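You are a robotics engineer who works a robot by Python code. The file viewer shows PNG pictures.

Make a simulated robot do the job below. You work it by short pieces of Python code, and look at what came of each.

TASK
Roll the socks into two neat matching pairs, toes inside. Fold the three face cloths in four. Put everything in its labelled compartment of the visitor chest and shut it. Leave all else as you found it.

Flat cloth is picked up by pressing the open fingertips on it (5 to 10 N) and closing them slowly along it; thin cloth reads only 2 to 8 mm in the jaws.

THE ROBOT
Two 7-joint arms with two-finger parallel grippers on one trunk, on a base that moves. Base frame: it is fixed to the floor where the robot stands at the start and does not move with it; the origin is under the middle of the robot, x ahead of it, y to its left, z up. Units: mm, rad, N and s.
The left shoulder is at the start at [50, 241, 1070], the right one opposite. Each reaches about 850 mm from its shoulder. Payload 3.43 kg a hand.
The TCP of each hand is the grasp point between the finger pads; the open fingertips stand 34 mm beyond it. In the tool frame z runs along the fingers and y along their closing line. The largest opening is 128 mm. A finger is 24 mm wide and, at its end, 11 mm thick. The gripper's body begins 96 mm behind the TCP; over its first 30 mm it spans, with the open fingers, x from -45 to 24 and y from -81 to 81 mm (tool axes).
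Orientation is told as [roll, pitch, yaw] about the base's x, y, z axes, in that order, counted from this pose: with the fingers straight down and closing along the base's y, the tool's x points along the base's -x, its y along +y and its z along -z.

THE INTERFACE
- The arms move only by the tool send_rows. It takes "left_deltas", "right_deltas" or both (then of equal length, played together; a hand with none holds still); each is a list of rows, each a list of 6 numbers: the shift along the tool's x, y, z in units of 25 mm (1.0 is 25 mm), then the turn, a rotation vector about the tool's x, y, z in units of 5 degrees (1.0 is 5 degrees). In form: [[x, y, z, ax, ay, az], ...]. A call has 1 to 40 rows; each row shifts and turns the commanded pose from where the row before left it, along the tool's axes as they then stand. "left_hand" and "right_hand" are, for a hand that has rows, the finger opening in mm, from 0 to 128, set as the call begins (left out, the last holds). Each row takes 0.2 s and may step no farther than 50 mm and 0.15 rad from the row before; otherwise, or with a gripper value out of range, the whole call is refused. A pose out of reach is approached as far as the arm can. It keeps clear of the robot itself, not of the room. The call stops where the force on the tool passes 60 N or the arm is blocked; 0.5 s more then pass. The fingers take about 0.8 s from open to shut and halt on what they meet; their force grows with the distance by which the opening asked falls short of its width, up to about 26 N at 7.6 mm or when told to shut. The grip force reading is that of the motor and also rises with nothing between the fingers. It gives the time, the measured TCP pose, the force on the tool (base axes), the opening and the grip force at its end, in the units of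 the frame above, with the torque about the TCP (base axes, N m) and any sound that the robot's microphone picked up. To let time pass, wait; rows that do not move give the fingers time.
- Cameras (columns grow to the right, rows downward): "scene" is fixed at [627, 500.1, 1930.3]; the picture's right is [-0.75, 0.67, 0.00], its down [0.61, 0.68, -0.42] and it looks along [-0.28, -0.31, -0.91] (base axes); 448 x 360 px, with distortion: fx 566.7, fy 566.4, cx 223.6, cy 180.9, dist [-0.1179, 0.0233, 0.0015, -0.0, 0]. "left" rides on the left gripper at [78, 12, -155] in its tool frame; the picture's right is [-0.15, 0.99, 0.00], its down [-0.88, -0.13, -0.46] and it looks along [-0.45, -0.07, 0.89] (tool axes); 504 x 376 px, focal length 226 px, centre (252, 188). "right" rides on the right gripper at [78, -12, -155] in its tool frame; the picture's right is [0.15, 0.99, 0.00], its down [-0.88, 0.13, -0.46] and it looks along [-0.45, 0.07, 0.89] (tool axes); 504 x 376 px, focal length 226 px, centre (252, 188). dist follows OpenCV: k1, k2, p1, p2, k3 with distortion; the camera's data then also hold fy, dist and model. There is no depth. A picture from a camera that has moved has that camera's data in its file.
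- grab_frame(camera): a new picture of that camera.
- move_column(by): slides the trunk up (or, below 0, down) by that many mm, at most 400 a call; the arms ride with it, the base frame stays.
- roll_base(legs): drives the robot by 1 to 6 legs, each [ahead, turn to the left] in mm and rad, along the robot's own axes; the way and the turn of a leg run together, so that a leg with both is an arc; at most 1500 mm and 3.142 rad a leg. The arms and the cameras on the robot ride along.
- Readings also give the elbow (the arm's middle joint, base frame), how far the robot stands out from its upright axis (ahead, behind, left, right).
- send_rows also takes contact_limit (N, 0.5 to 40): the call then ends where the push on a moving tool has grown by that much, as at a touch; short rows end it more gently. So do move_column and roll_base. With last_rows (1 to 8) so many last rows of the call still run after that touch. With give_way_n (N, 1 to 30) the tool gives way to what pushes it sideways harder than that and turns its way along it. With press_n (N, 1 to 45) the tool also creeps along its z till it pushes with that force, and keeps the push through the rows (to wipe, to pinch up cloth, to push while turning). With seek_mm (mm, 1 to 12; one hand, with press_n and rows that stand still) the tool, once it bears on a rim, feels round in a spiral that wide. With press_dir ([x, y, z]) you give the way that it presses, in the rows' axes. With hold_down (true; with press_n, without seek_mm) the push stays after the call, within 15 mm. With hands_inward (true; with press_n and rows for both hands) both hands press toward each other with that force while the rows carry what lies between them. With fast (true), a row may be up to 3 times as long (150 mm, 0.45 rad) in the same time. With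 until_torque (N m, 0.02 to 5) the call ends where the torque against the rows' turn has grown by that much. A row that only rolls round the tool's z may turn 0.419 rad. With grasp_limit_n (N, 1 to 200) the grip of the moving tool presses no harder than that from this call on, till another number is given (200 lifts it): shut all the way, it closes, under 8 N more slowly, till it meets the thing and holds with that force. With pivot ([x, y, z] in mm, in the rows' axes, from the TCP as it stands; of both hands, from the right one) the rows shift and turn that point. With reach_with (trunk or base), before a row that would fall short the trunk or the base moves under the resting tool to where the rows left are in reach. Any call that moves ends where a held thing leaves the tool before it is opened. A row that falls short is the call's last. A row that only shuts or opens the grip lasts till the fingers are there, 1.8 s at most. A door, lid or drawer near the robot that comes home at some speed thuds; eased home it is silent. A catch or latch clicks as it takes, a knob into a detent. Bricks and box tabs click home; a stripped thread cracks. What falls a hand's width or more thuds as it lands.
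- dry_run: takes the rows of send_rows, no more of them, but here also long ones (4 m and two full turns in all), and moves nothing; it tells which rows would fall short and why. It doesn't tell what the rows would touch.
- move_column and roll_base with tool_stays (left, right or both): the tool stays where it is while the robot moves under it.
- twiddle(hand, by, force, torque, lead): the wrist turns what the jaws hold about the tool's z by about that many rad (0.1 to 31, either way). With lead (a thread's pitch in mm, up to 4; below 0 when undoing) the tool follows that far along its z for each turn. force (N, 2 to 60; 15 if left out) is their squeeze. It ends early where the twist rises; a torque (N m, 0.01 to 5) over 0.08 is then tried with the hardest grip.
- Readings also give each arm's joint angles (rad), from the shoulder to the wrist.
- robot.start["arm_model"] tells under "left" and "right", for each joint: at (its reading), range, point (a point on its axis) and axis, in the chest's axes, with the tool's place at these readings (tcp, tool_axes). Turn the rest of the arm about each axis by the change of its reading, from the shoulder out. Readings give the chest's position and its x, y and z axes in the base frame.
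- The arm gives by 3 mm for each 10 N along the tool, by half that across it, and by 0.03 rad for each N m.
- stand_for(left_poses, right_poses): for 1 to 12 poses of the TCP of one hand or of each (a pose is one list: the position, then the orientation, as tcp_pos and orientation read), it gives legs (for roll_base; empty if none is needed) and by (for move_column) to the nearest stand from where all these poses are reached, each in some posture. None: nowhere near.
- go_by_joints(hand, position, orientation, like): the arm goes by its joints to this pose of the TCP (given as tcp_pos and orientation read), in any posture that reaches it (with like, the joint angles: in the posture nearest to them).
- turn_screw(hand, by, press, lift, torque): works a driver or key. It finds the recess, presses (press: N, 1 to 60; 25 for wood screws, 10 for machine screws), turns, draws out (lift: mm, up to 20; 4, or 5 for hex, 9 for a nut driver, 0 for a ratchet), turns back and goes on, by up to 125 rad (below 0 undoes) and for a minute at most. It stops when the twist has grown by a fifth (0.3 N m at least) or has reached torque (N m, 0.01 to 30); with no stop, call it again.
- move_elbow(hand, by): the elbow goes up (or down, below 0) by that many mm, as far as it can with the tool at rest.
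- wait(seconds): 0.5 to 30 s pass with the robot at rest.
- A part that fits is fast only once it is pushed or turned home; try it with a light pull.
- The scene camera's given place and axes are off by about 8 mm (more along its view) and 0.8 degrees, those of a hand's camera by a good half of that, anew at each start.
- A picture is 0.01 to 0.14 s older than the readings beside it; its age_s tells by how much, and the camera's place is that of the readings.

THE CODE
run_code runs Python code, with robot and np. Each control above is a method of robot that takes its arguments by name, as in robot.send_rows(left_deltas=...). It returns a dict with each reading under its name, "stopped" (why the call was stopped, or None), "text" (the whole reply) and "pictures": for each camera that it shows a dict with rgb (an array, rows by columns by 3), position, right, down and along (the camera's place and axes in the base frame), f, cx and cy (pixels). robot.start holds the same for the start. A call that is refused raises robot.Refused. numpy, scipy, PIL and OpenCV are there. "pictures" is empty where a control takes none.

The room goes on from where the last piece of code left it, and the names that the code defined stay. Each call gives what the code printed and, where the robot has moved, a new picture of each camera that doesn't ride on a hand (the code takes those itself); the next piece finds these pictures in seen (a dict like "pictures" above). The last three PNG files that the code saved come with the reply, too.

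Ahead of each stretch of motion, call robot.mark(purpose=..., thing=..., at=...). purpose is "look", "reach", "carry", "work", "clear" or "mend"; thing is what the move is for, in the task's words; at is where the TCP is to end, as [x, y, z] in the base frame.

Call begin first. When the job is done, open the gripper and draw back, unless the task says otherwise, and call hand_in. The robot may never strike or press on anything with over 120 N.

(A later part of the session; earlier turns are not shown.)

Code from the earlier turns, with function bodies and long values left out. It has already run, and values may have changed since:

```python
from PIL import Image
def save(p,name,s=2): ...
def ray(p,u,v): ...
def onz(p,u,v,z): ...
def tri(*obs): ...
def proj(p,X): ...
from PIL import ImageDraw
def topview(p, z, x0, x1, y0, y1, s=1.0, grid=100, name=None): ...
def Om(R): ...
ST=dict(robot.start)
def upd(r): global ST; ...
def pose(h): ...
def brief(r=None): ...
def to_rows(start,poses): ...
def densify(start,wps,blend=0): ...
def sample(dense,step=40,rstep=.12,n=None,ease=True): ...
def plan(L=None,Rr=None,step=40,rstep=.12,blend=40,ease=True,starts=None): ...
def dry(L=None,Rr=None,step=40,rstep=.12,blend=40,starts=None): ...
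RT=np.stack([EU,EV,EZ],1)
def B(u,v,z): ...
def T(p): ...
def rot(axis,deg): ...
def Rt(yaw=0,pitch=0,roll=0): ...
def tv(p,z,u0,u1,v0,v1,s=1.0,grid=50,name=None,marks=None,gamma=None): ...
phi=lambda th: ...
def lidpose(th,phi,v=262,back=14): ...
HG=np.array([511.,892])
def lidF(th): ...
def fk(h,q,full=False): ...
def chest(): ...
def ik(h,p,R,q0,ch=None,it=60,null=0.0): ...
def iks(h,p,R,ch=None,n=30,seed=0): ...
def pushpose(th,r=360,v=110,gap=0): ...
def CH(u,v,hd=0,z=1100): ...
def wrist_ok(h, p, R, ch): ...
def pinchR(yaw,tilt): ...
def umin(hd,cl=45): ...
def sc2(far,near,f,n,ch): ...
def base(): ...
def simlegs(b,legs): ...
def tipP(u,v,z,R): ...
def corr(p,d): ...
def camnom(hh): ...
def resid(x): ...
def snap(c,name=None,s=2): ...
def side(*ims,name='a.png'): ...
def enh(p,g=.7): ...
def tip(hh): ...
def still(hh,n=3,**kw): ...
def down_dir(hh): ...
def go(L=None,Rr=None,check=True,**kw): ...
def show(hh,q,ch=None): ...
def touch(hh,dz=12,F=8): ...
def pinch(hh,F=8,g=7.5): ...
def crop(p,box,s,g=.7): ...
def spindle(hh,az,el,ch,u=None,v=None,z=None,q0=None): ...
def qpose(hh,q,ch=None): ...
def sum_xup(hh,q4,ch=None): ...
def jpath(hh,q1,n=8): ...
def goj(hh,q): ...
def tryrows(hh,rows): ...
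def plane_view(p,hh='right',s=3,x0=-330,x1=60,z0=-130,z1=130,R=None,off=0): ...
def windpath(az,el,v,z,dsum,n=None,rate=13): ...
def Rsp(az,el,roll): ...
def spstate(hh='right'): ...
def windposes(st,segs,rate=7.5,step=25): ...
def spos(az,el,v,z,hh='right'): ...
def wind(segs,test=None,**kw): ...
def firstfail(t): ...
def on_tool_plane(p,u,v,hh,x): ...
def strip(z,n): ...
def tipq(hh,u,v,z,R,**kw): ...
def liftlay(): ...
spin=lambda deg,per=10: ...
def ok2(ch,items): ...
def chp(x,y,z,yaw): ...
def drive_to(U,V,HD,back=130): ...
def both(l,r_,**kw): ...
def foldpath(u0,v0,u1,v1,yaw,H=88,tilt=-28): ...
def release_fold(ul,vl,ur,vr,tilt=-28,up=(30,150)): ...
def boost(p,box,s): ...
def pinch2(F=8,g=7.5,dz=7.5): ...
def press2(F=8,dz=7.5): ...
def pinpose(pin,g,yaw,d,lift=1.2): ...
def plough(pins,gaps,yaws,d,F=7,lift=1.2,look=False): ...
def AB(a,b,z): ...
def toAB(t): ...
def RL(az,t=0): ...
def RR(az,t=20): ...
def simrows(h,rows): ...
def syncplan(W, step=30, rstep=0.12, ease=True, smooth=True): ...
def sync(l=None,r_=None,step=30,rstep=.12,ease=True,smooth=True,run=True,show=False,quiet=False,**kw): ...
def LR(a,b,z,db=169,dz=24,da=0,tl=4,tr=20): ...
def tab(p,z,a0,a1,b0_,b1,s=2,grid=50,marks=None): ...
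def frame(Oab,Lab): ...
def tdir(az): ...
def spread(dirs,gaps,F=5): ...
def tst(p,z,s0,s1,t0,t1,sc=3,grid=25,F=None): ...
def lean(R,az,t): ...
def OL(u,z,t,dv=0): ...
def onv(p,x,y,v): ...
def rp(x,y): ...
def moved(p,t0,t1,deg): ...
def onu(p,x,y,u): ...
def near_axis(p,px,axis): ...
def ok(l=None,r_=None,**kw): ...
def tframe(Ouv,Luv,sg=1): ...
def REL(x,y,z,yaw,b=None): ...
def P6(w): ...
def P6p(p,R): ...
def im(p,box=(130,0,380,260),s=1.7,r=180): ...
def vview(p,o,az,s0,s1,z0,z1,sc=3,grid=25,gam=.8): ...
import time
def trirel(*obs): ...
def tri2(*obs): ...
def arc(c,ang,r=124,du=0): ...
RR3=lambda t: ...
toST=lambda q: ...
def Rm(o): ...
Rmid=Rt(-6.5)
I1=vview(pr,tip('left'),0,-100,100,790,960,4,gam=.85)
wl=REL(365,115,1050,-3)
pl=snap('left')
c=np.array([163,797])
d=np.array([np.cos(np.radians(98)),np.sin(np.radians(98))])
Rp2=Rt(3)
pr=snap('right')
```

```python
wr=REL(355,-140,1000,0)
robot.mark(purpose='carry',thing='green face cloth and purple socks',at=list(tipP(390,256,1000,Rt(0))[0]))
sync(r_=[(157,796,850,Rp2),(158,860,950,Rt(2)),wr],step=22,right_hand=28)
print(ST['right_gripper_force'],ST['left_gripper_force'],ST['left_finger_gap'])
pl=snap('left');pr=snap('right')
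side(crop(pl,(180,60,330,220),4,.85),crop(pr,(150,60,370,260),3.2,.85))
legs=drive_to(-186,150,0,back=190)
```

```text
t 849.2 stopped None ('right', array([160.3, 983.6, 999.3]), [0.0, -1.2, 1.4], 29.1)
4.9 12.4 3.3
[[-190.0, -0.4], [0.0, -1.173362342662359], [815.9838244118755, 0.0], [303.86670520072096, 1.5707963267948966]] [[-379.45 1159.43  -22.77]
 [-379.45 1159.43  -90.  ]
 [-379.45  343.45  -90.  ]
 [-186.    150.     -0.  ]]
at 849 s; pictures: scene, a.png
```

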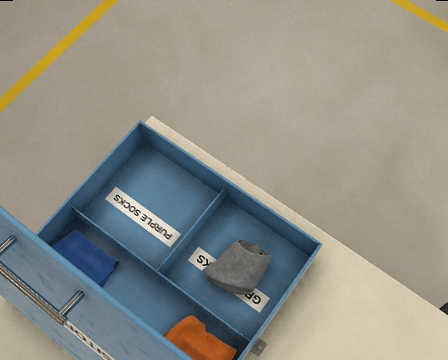

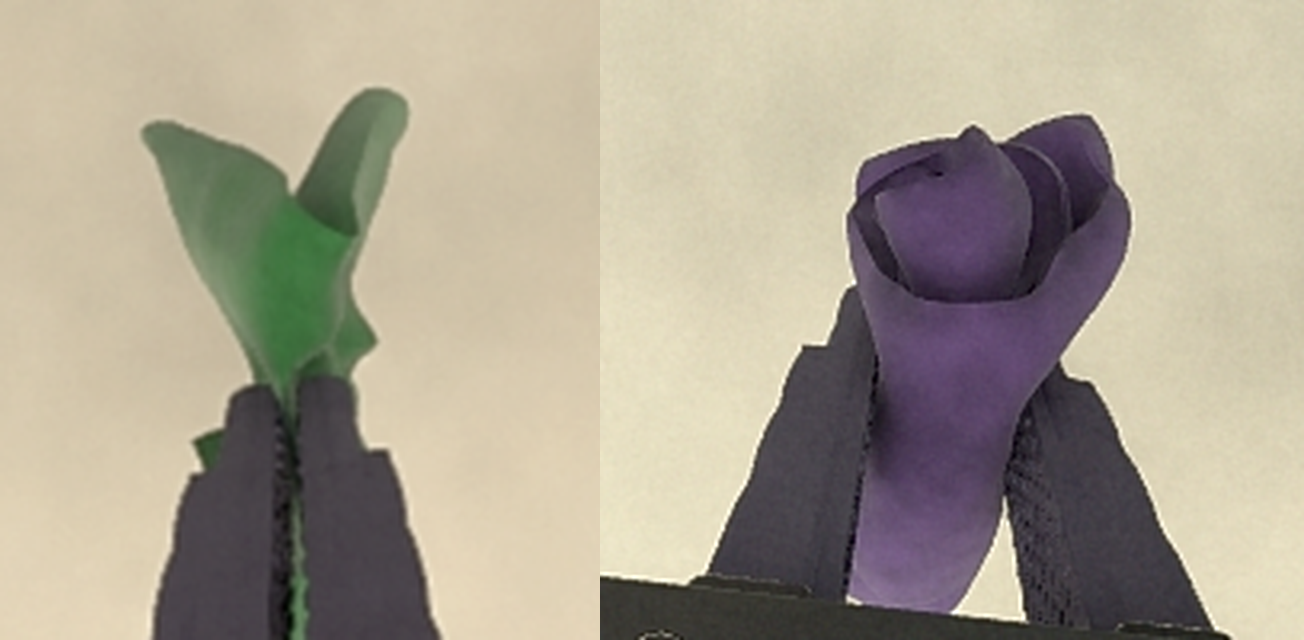

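```python
r=upd(robot.roll_base(legs=legs));brief(r);print(base(),tip('left'),tip('right'))
pl=snap('left');pr=snap('right')
side(Image.fromarray(pl['rgb']).resize((756,564)),Image.fromarray(pr['rgb']).resize((756,564)))
```

```text
t 882.4 stopped stopped in leg 4: the robot was blocked (the scanner: something stands in the base's way); the commanded pose is now the measured one
  left [408.6, 106.4, 1082.7] [-0.004, -0.002, -0.063] F [-0.8, -0.7, 0.8] gap 3.3 g 12.5
  right [396.0, -148.8, 1033.3] [0.002, -0.002, -0.016] F [0.5, 0.4, 0.3] gap 28.5 g 2.8
   stops so far: 1 | stopped in leg 4: the robot was blocked (the scanner: something stands in the base's way); the commanded pose is now the measured one
[-219.97  150.81  -12.21] [ 157.76  188.39 1048.7 ] [ 94.16 -58.87 999.3 ]
at 882 s; pictures: scene, a.png
```

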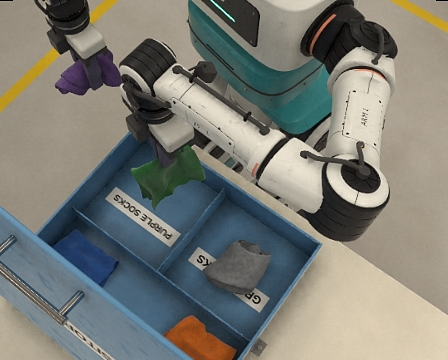

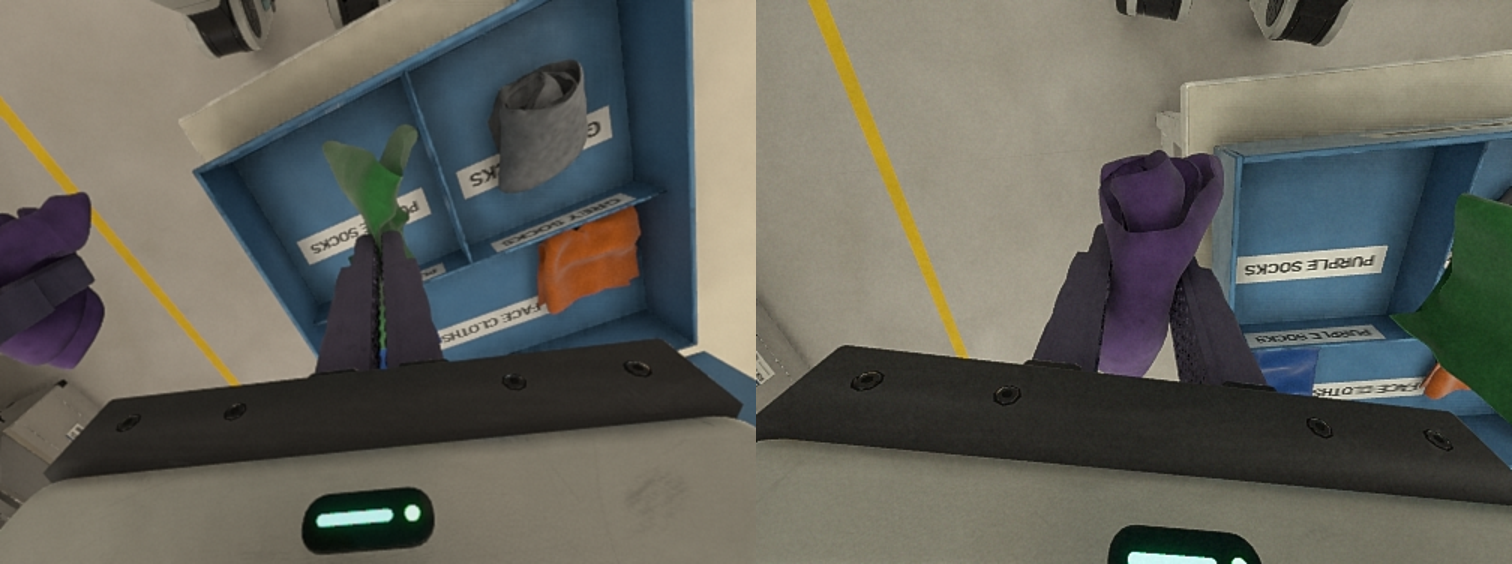

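```python
def RG(lv,lu): return lean(lean(Rt(0),-90,lv),0,lu)
Lw=[(280,178,1025,lean(Rt(-6),0,10)),(368,168,990,RG(3,10)),(373,166,945,RG(5,6))]
Rw=[(130,20,990,Rt(-8)),(160,95,960,Rt(-3)),(168,120,915,Rt(0))]
Lw2=[(374,172,917,RG(6,4)),(374,225,909,RG(14,4)),(374,262,885,RG(24,3)),(374,290,850,RG(34,2)),(374,307,821,RG(40,0))]
print(ok(Lw+Lw2,Rw+[Rw[-1]]*5,step=25))
robot.mark(purpose='carry',thing='green face cloth',at=list(tipP(*Lw2[-1])[0]))
sync(Lw,Rw,step=22,rstep=.08)
time.sleep(1)
pl=snap('left');pr=snap('right');print(ST['right_gripper_force'])
side(crop(pl,(120,40,400,240),3,.8),tv(enh(pl,.8),825,280,500,60,380,2.6,25))
```

```text
OK
t 885.9 stopped None ('left', array([373. , 166.3, 944.4]), [0.1, 0.2, 1.9], 3.3) ('right', array([167.6, 119.6, 914.5]), [-1.1, 2.3, 0.5], 28.5)
2.8
at 887 s; pictures: scene, a.png
```

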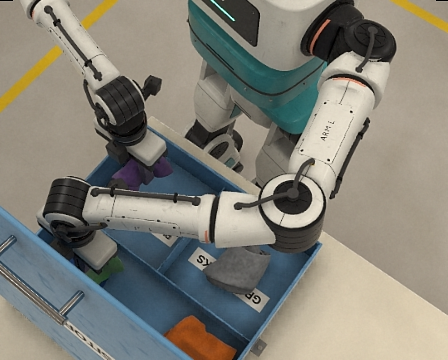

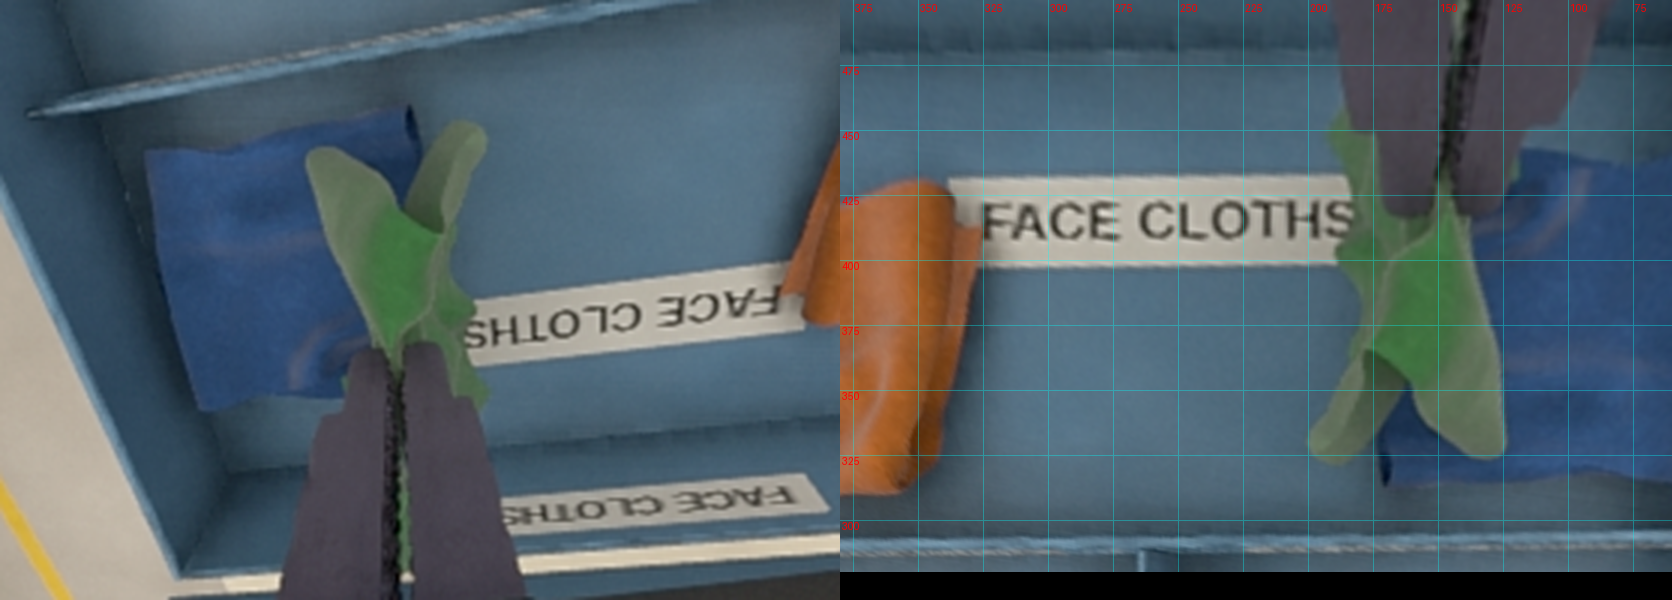

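```python
Lw2=[(374,170,917,RG(6,4)),(374,228,908,RG(14,3)),(376,264,885,RG(24,2)),(378,292,850,RG(34,1))]
sync(Lw2[:2],step=12,rstep=.08)
pl=snap('left');I1=crop(pl,(120,40,400,240),2.8,.8)
sync(Lw2[2:],step=14,rstep=.08)
pl=snap('left')
side(I1,crop(pl,(120,40,400,240),2.8,.8))
```

```text
t 889.0 stopped None ('left', array([374.3, 228.1, 909. ]), [0.3, -2.7, 1.1], 3.3)
t 891.1 stopped None ('left', array([377.9, 292.9, 850.1]), [-0.6, -0.4, 0.8], 3.3)
at 891 s; pictures: scene, a.png
```

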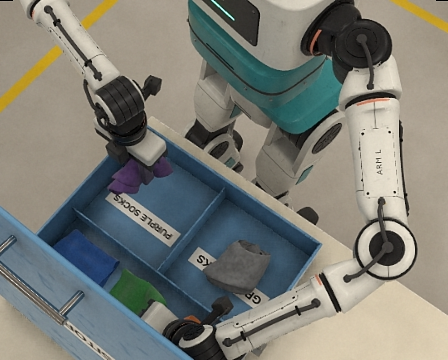

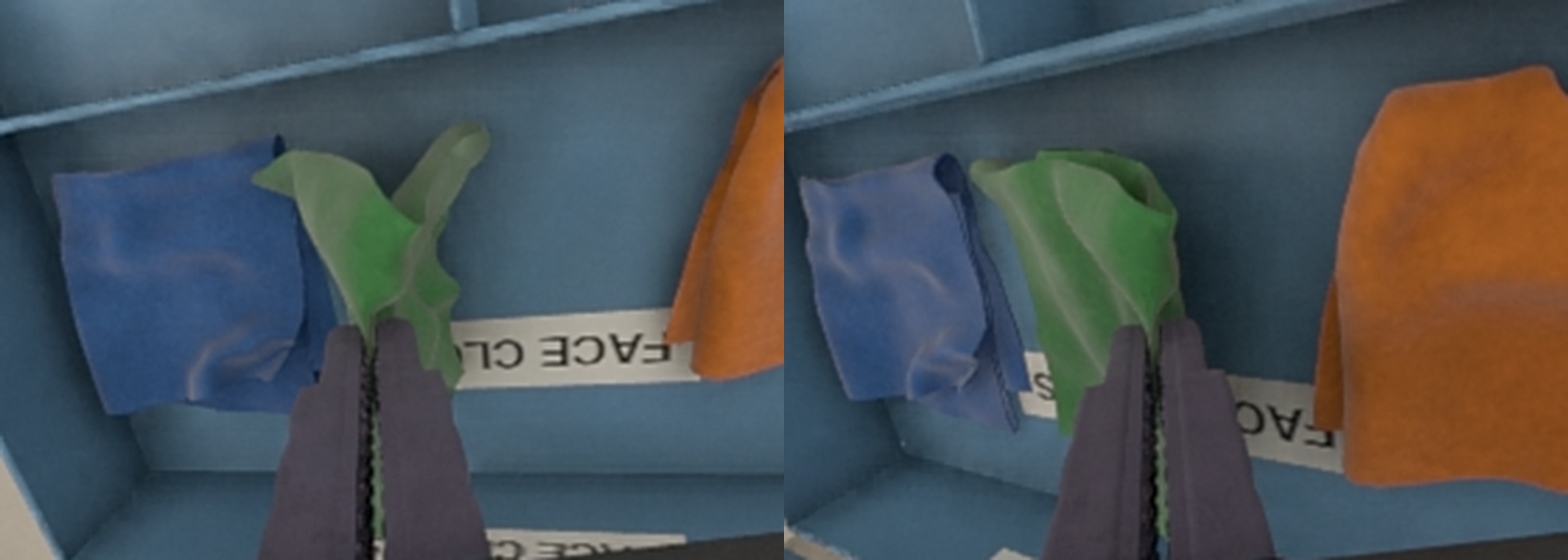

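```python
s=snap('scene')
side(tv(enh(pl,.8),810,290,490,130,350,4,10),crop(s,(90,250,190,340),8,.8))
side(crop(pl,(180,80,280,170),9,.7),name='b.png')
```

```text
at 892 s; pictures: a.png, b.png
```

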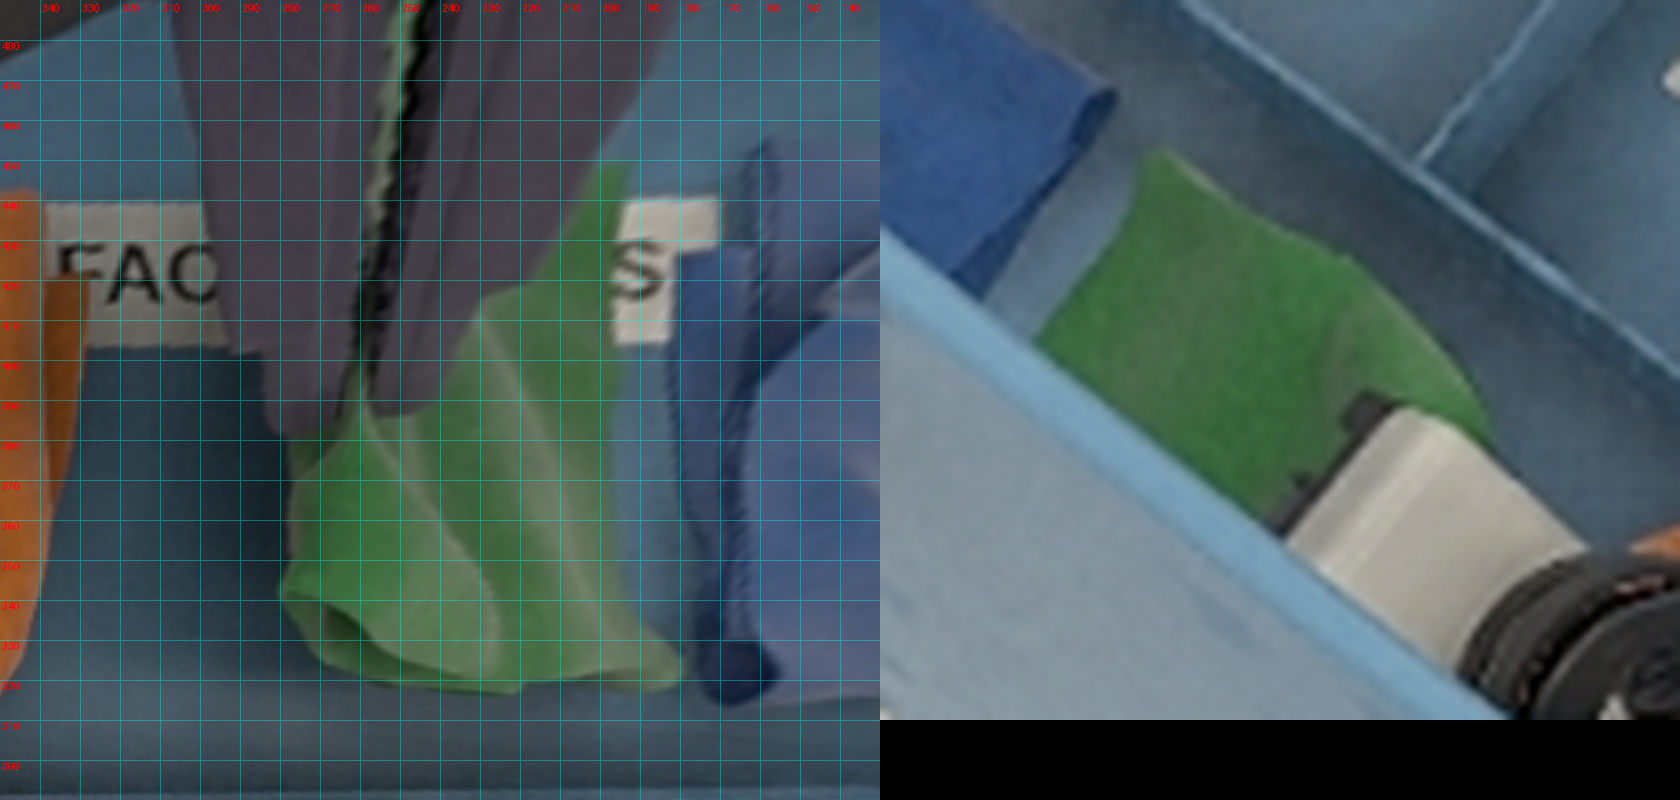

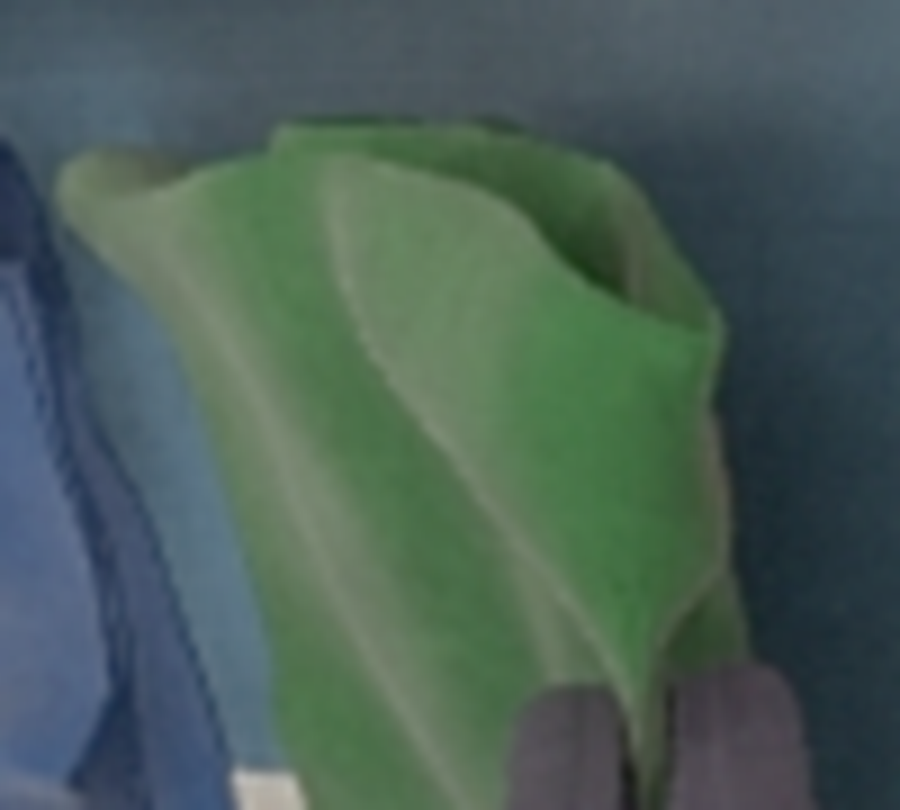

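```python
RGf=RG(35,0)
sync([(379,302,834,RGf),(379,306,820,RGf)],step=8,contact_limit=7)
robot.mark(purpose='clear',thing='green face cloth',at=list(tipP(360,290,925,Rt(0))[0]))
still('left',2,left_hand=20)
pl=snap('left');I1=crop(pl,(120,40,400,240),2.8,.8)
f_=RT.T@RGf[:,2];t_=tip('left')
sync([(*(t_-f_*45),RGf),(372,318,895,RG(20,3)),(360,275,915,RG(4,8))],step=22,rstep=.12,left_hand=24)
pl=snap('left')
side(I1,crop(pl,(120,40,400,240),2.8,.8))
side(tv(enh(pl,.8),812,290,490,130,380,4,10),name='b.png')
```

```text
t 893.5 stopped None ('left', array([378.5, 305.7, 820.4]), [0.9, -1.5, 3.1], 3.3)
t 896.4 stopped None ('left', array([360.4, 274.8, 914.7]), [0.1, -0.4, 0.6], 24.3)
at 896 s; pictures: scene, a.png, b.png
```

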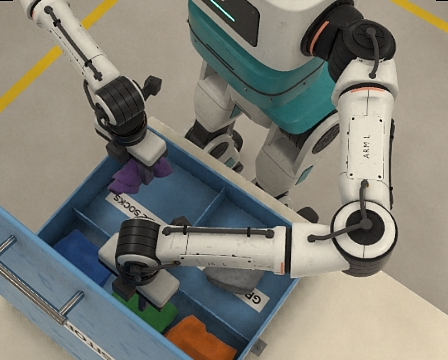

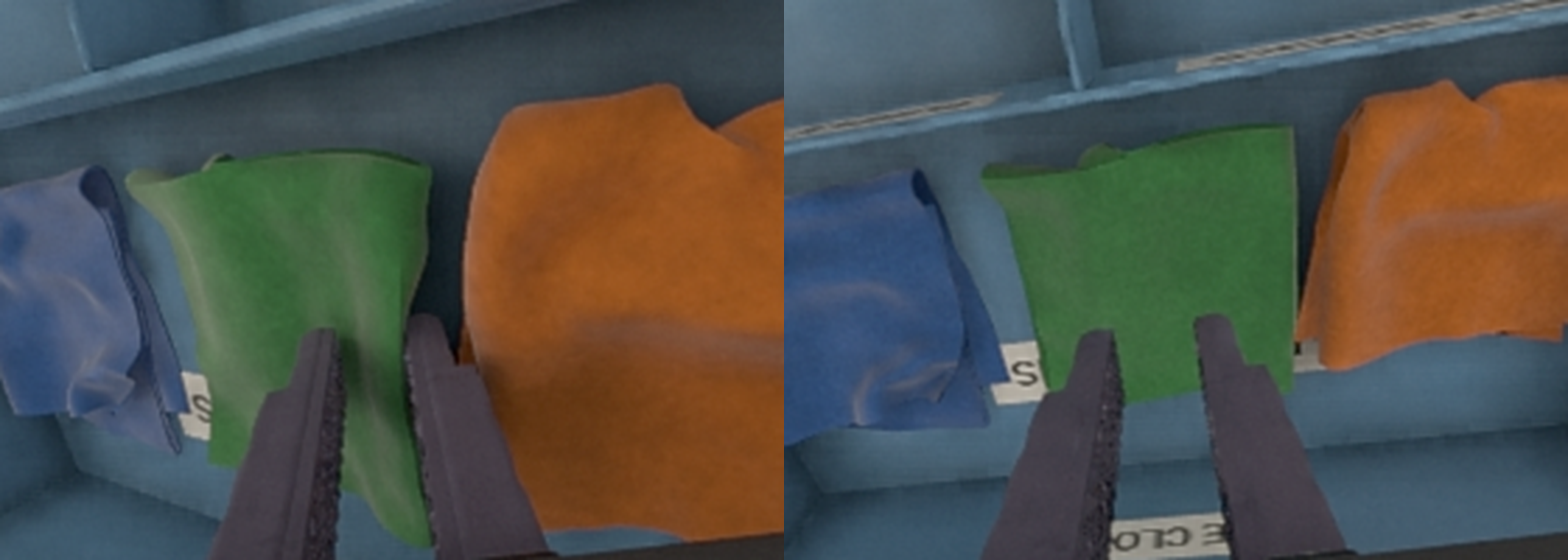

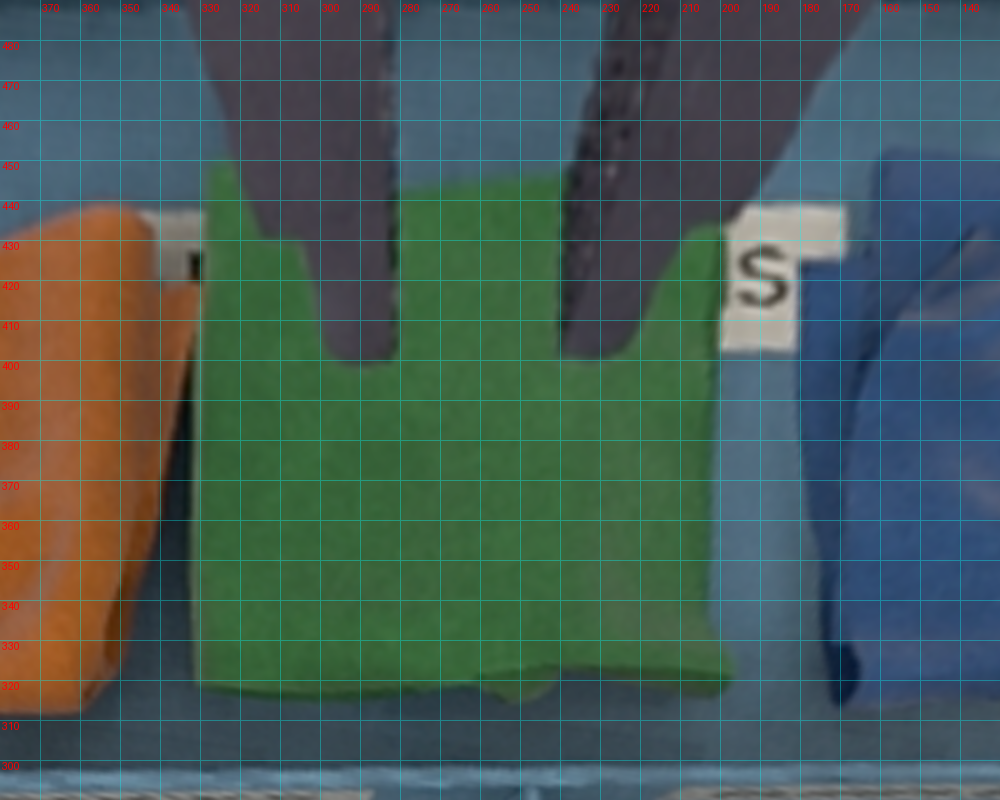

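```python
s=snap('scene');pr=snap('right')
side(crop(pl,(180,70,320,190),7,.7),crop(pl,(120,85,220,210),6.7,.7))
side(Image.fromarray(enh(pr,.8)['rgb']).resize((1008,752),Image.BICUBIC),name='b.png')
```

```text
at 897 s; pictures: a.png, b.png
```

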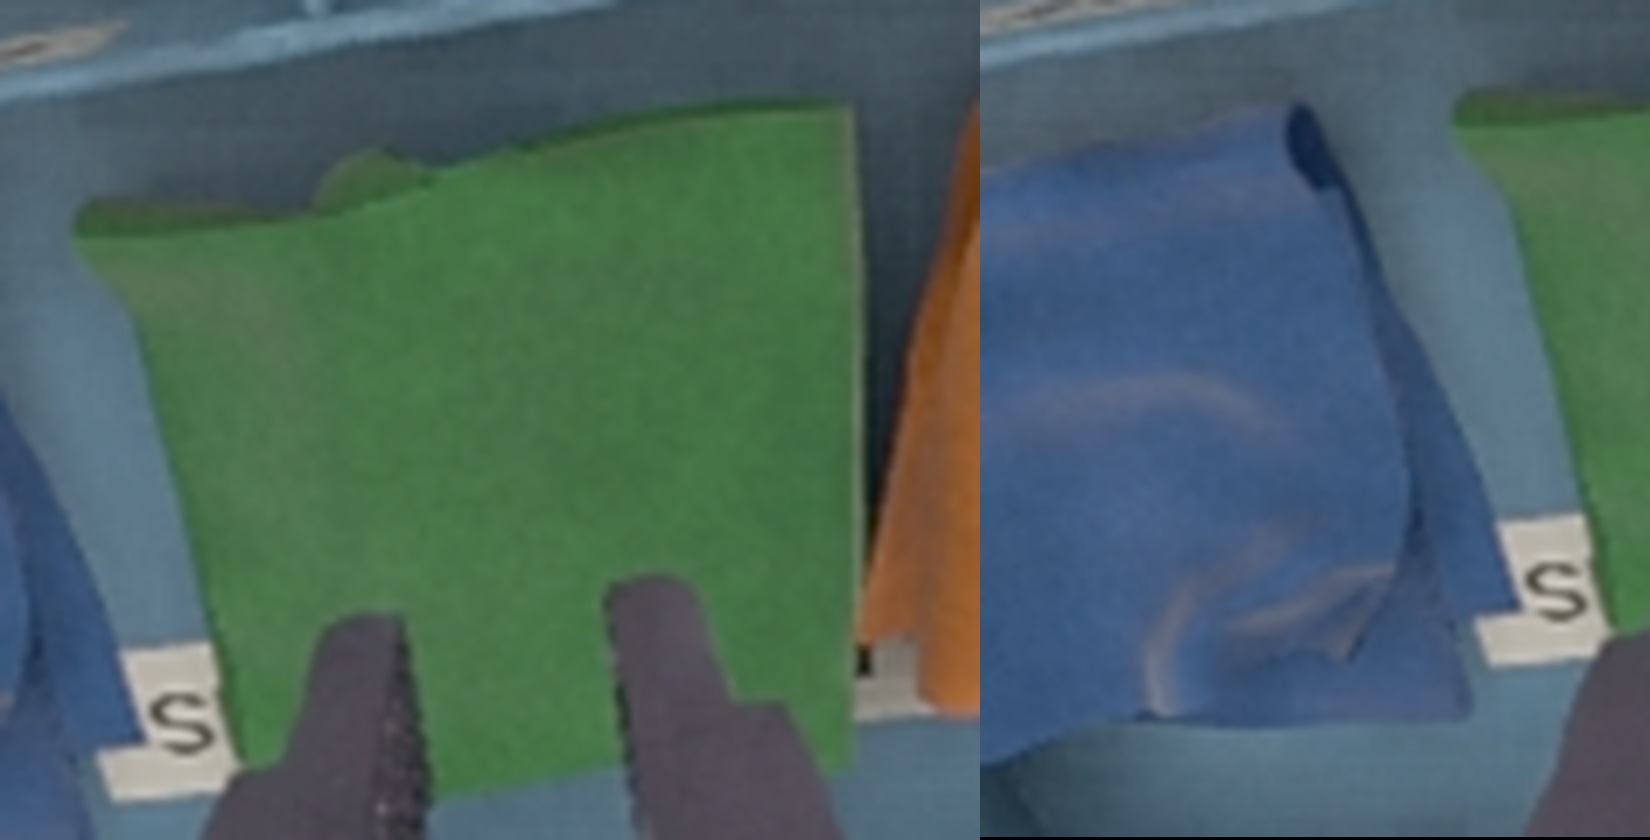

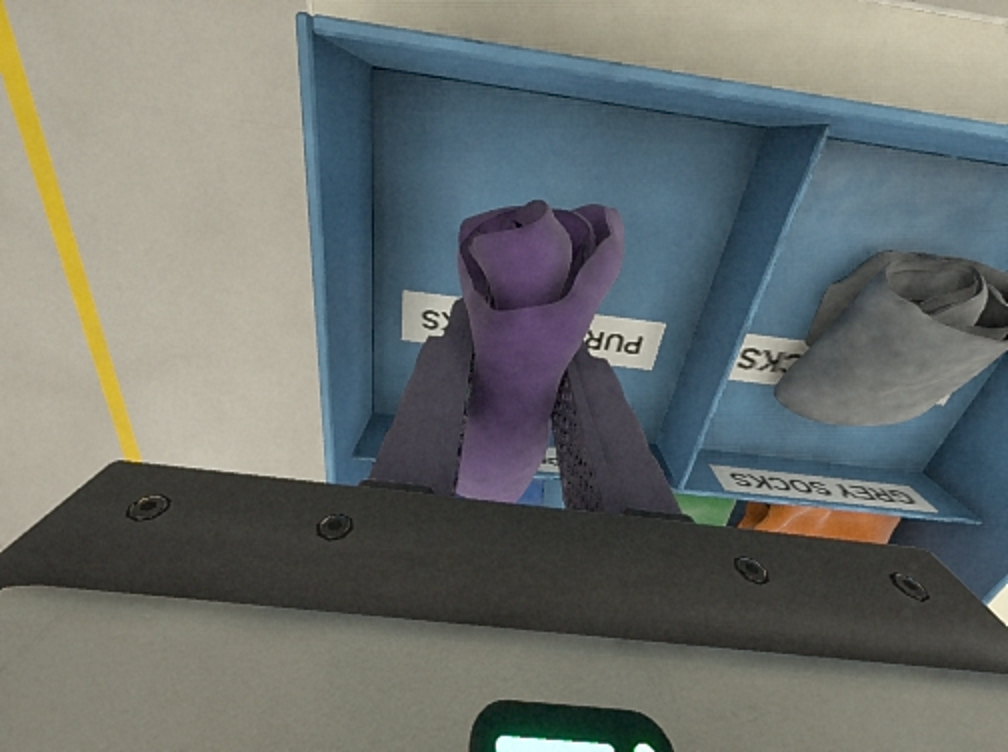

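```python
robot.mark(purpose='carry',thing='purple socks',at=list(tipP(176,143,811,Rt(0))[0]))
sync([(315,310,975,lean(Rt(-12),0,10)),(240,350,1060,lean(Rt(-35),0,14))],[(174,128,870,Rt(0)),(176,134,829,Rt(0))],step=28)
sync(r_=[(176,143,810.5,Rt(0))],step=6,contact_limit=7)
robot.mark(purpose='clear',thing='purple socks',at=list(tipP(170,140,930,Rt(0))[0]))
still('right',1,right_hand=60);still('right',2,right_hand=118)
p0=snap('right')
sync(r_=[(176,143,850,Rt(0)),(172,140,925,Rt(0))],step=24)
pr=snap('right');pl=snap('left')
side(crop(p0,(130,60,400,260),2.8,.75),crop(pr,(130,40,400,240),2.8,.75))
side(Image.fromarray(enh(pl,.85)['rgb']).resize((1008,752),Image.BICUBIC),name='b.png')
```

```text
t 899.1 stopped None ('left', array([ 239.8,  350. , 1060.8]), [1.2, 0.9, 0.0], 24.3) ('right', array([175.4, 134. , 828.9]), [-0.1, 1.4, 0.0], 28.5)
t 900.4 stopped None ('right', array([176.3, 142.7, 811.5]), [0.5, 0.5, 1.4], 28.5)
t 904.0 stopped None ('right', array([172.1, 140.1, 925.9]), [1.0, 0.2, 1.3], 118.5)
at 904 s; pictures: scene, a.png, b.png
```

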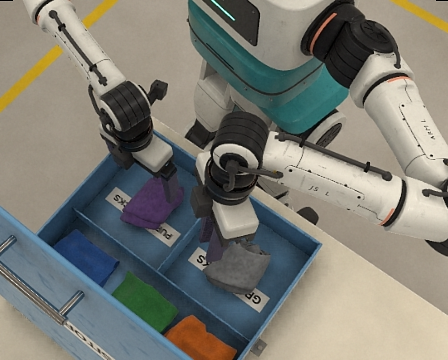

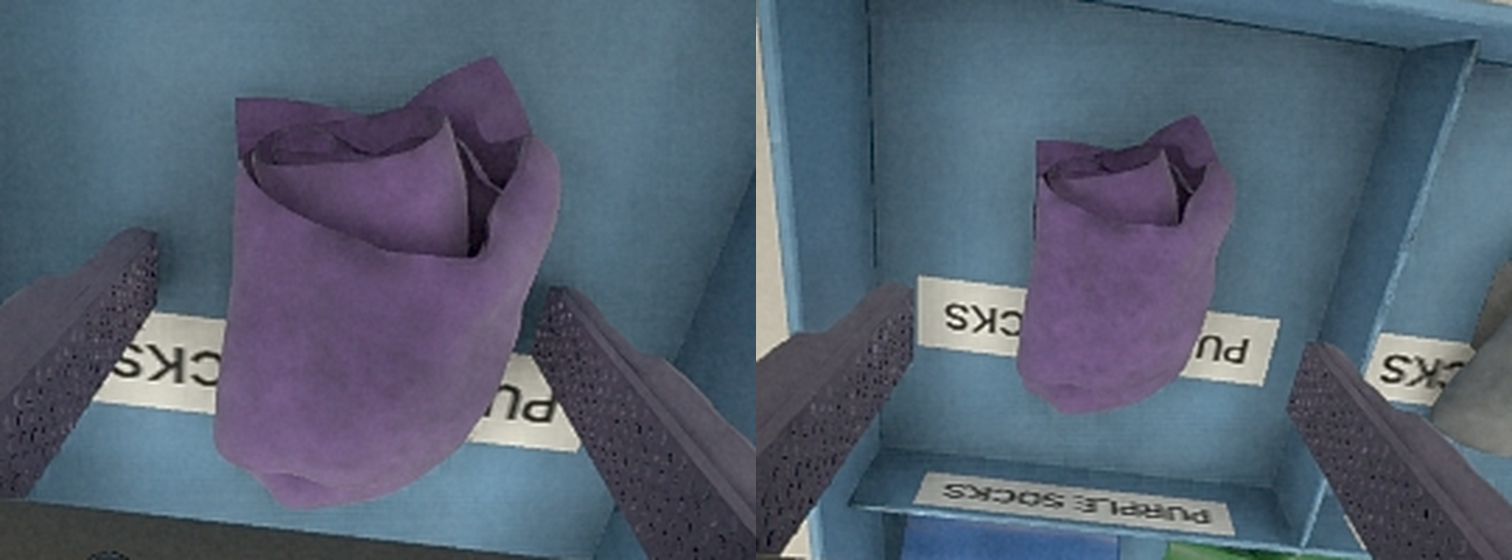

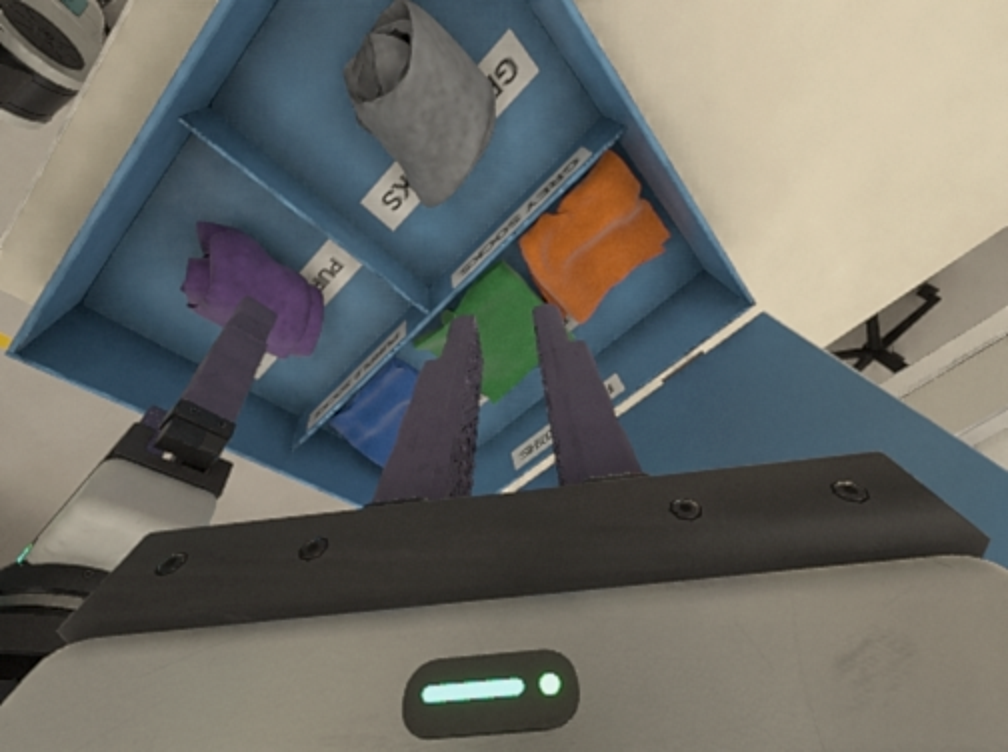

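```python
s=snap('scene')
side(tv(s,1336,370,520,100,500,2.2,10),crop(s,(0,200,200,360),4,.9))
def LF(th,r,h):
    a=np.radians(th);return HG[0]-r*np.cos(a)+h*np.sin(a),HG[1]+r*np.sin(a)+h*np.cos(a)
def LW(th,r,h,ph,v=262):
    u,z=LF(th,r,h);return (u,v,z,Rt(-90,90-ph))
print(LF(77,454,15),LF(77,454,5),LF(77,410,44))
Lw=[(215,330,1200,lean(Rt(-65),0,22)),(290,280,1345,Rt(-90,32)),(400,264,1368,Rt(-90,32)),LW(77,472,48,60)]
Rw=[(150,110,1000,Rt(-3)),(90,-10,1060,Rt(-7)),(30,-110,1080,Rt(-11)),(10,-150,1080,Rt(-12))]
print(Lw[-1][:3]);print(ok(Lw,Rw,step=35))
Hk=[LW(77,434,45,60)]+[LW(t,434,40,p_) for t,p_ in[(74,61),(68,63),(61,66),(54,69)]]
print(ok(Lw+Hk,step=40))
print(ok(Lw+Hk+[LW(54,434,50,69),LW(54,391,39,69)],step=45))
```

```text
(np.float64(423.48777229966385), np.float64(1337.7382752276546)) (np.float64(413.7440716518115), np.float64(1335.488764684216)) (np.float64(461.64235056956574), np.float64(1301.3895729530766))
(np.float64(451.59286545938704), 262, np.float64(1362.7003211871365))
OK
OK
OK
at 904 s; pictures: scene, a.png
```

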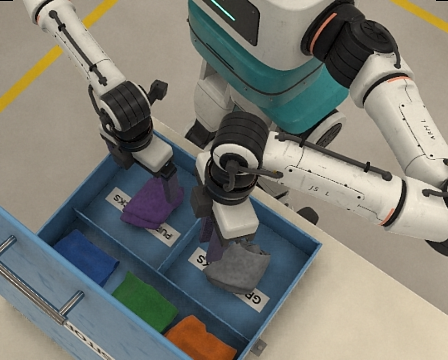

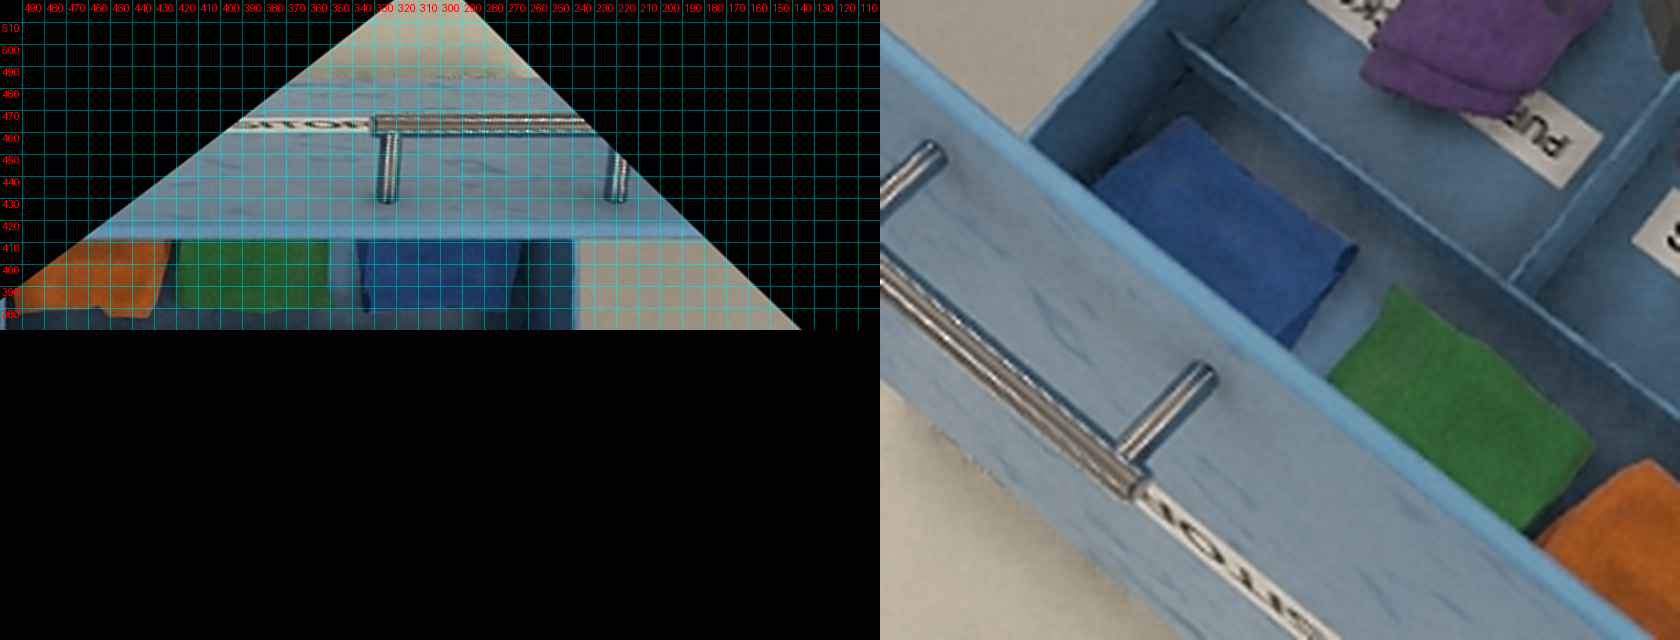

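```python
robot.mark(purpose='reach',thing='lid of the visitor chest',at=list(tipP(*LW(77,432,40,60))[0]))
Lw[-1]=LW(77,470,42,60)
sync(Lw,Rw,step=36,rstep=.13)
pl=snap('left')
pts=[B(*LF(77,452,9)[:1],v,LF(77,452,9)[1]) for v in (220,262,300)]+[B(LF(77,410,44)[0],v,LF(77,410,44)[1]) for v in (220,262,300)]
uv,_=proj(pl,pts);I=Image.fromarray(enh(pl,.9)['rgb']).resize((1260,940),Image.BICUBIC);d=ImageDraw.Draw(I)
for x,y in uv*2.5+.75: d.ellipse([x-3,y-3,x+3,y+3],outline=(255,0,0))
I.save('a.png')
```

```text
t 907.9 stopped None ('left', array([ 446.1,  260.9, 1358.5]), [-0.1, 2.0, 0.4], 24.3) ('right', array([   9.5, -149.6, 1081.1]), [0.1, 2.8, 2.0], 118.5)
at 908 s; pictures: scene, a.png
```

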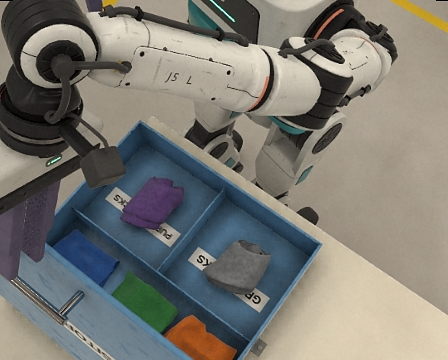

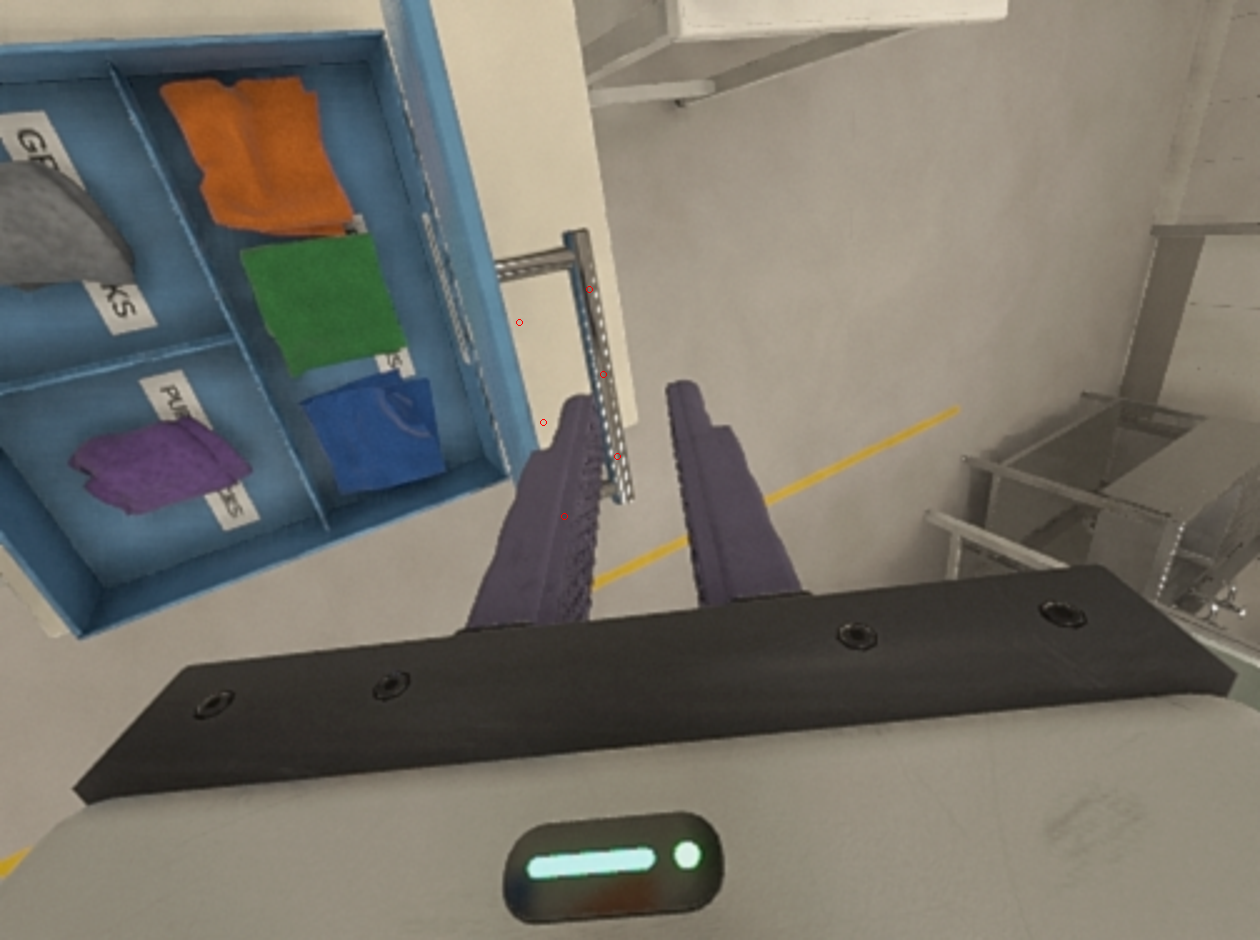

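```python
sync([LW(77,432,41,60)],step=10,contact_limit=8)
robot.mark(purpose='work',thing='lid of the visitor chest',at=list(tipP(*LW(54,434,35,69))[0]))
Hk=[LW(t,r_,h_,p_) for t,r_,h_,p_ in[(75,432,40,60.5),(71,432,38,62),(67,432,36,63.5),(63,433,35,65),(58.5,434,34,67),(54,435,34,69)]]
sync(Hk,step=16)
def lidpic(th):
    pl=snap('left')
    pts=[B(LF(th,r_,h_)[0],v,LF(th,r_,h_)[1]) for r_,h_ in((452,7),(410,44)) for v in (220,262,300)]
    uv,_=proj(pl,pts);I=Image.fromarray(enh(pl,.9)['rgb']).resize((1260,940),Image.BICUBIC);d=ImageDraw.Draw(I)
    for x,y in uv*2.5+.75: d.ellipse([x-3,y-3,x+3,y+3],outline=(255,0,0))
    I.crop((300,100,1000,700)).save('a.png')
lidpic(54)
```

```text
t 909.8 stopped None ('left', array([ 453.8,  262.2, 1322.3]), [0.1, 0.5, 2.2], 24.3)
t 912.7 stopped None ('left', array([ 282.9,  262.6, 1264.8]), [1.7, 0.9, 1.7], 24.3)
at 913 s; pictures: scene, a.png
```

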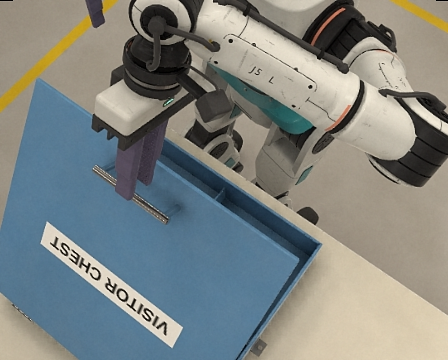

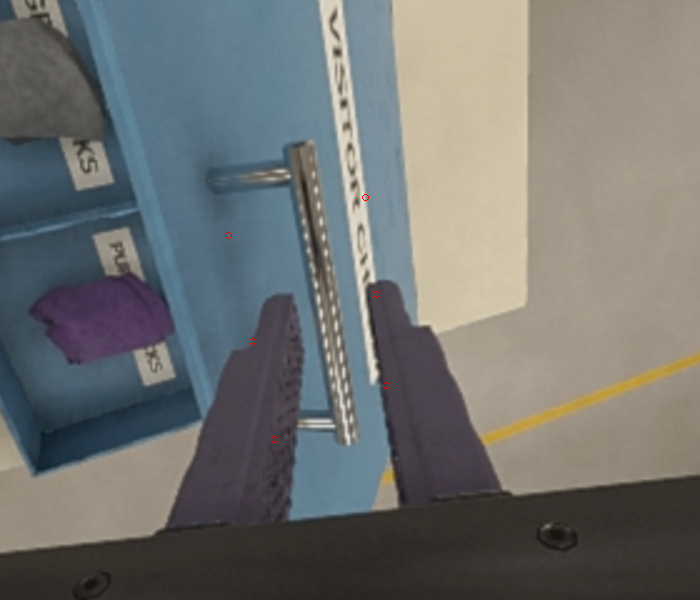

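```python
pl=snap('left')
def fitth(p,px):
    best=[]
    for th in np.arange(30,60,.1):
        u,z=LF(th,410,44);uv,_=proj(p,[B(u,v,z) for v in (200,320)]);a,b=uv;n=np.array([-(b-a)[1],(b-a)[0]]);n/=np.linalg.norm(n)
        best.append((sum(((np.array(q)-a)@n)**2 for q in px),th))
    return min(best)
px=[((300+302-.75)/2.5,(100+145-.75)/2.5),((300+346-.75)/2.5,(100+440-.75)/2.5)]
print(fitth(pl,px));th0=fitth(pl,px)[1]
lidpic(th0)
print(ok([LW(th0,428,50,69),LW(th0,391,38,69)]))
```

```text
(np.float64(0.3866381101865553), np.float64(51.1000000000003))
OK
at 913 s; pictures: scene, a.png
```

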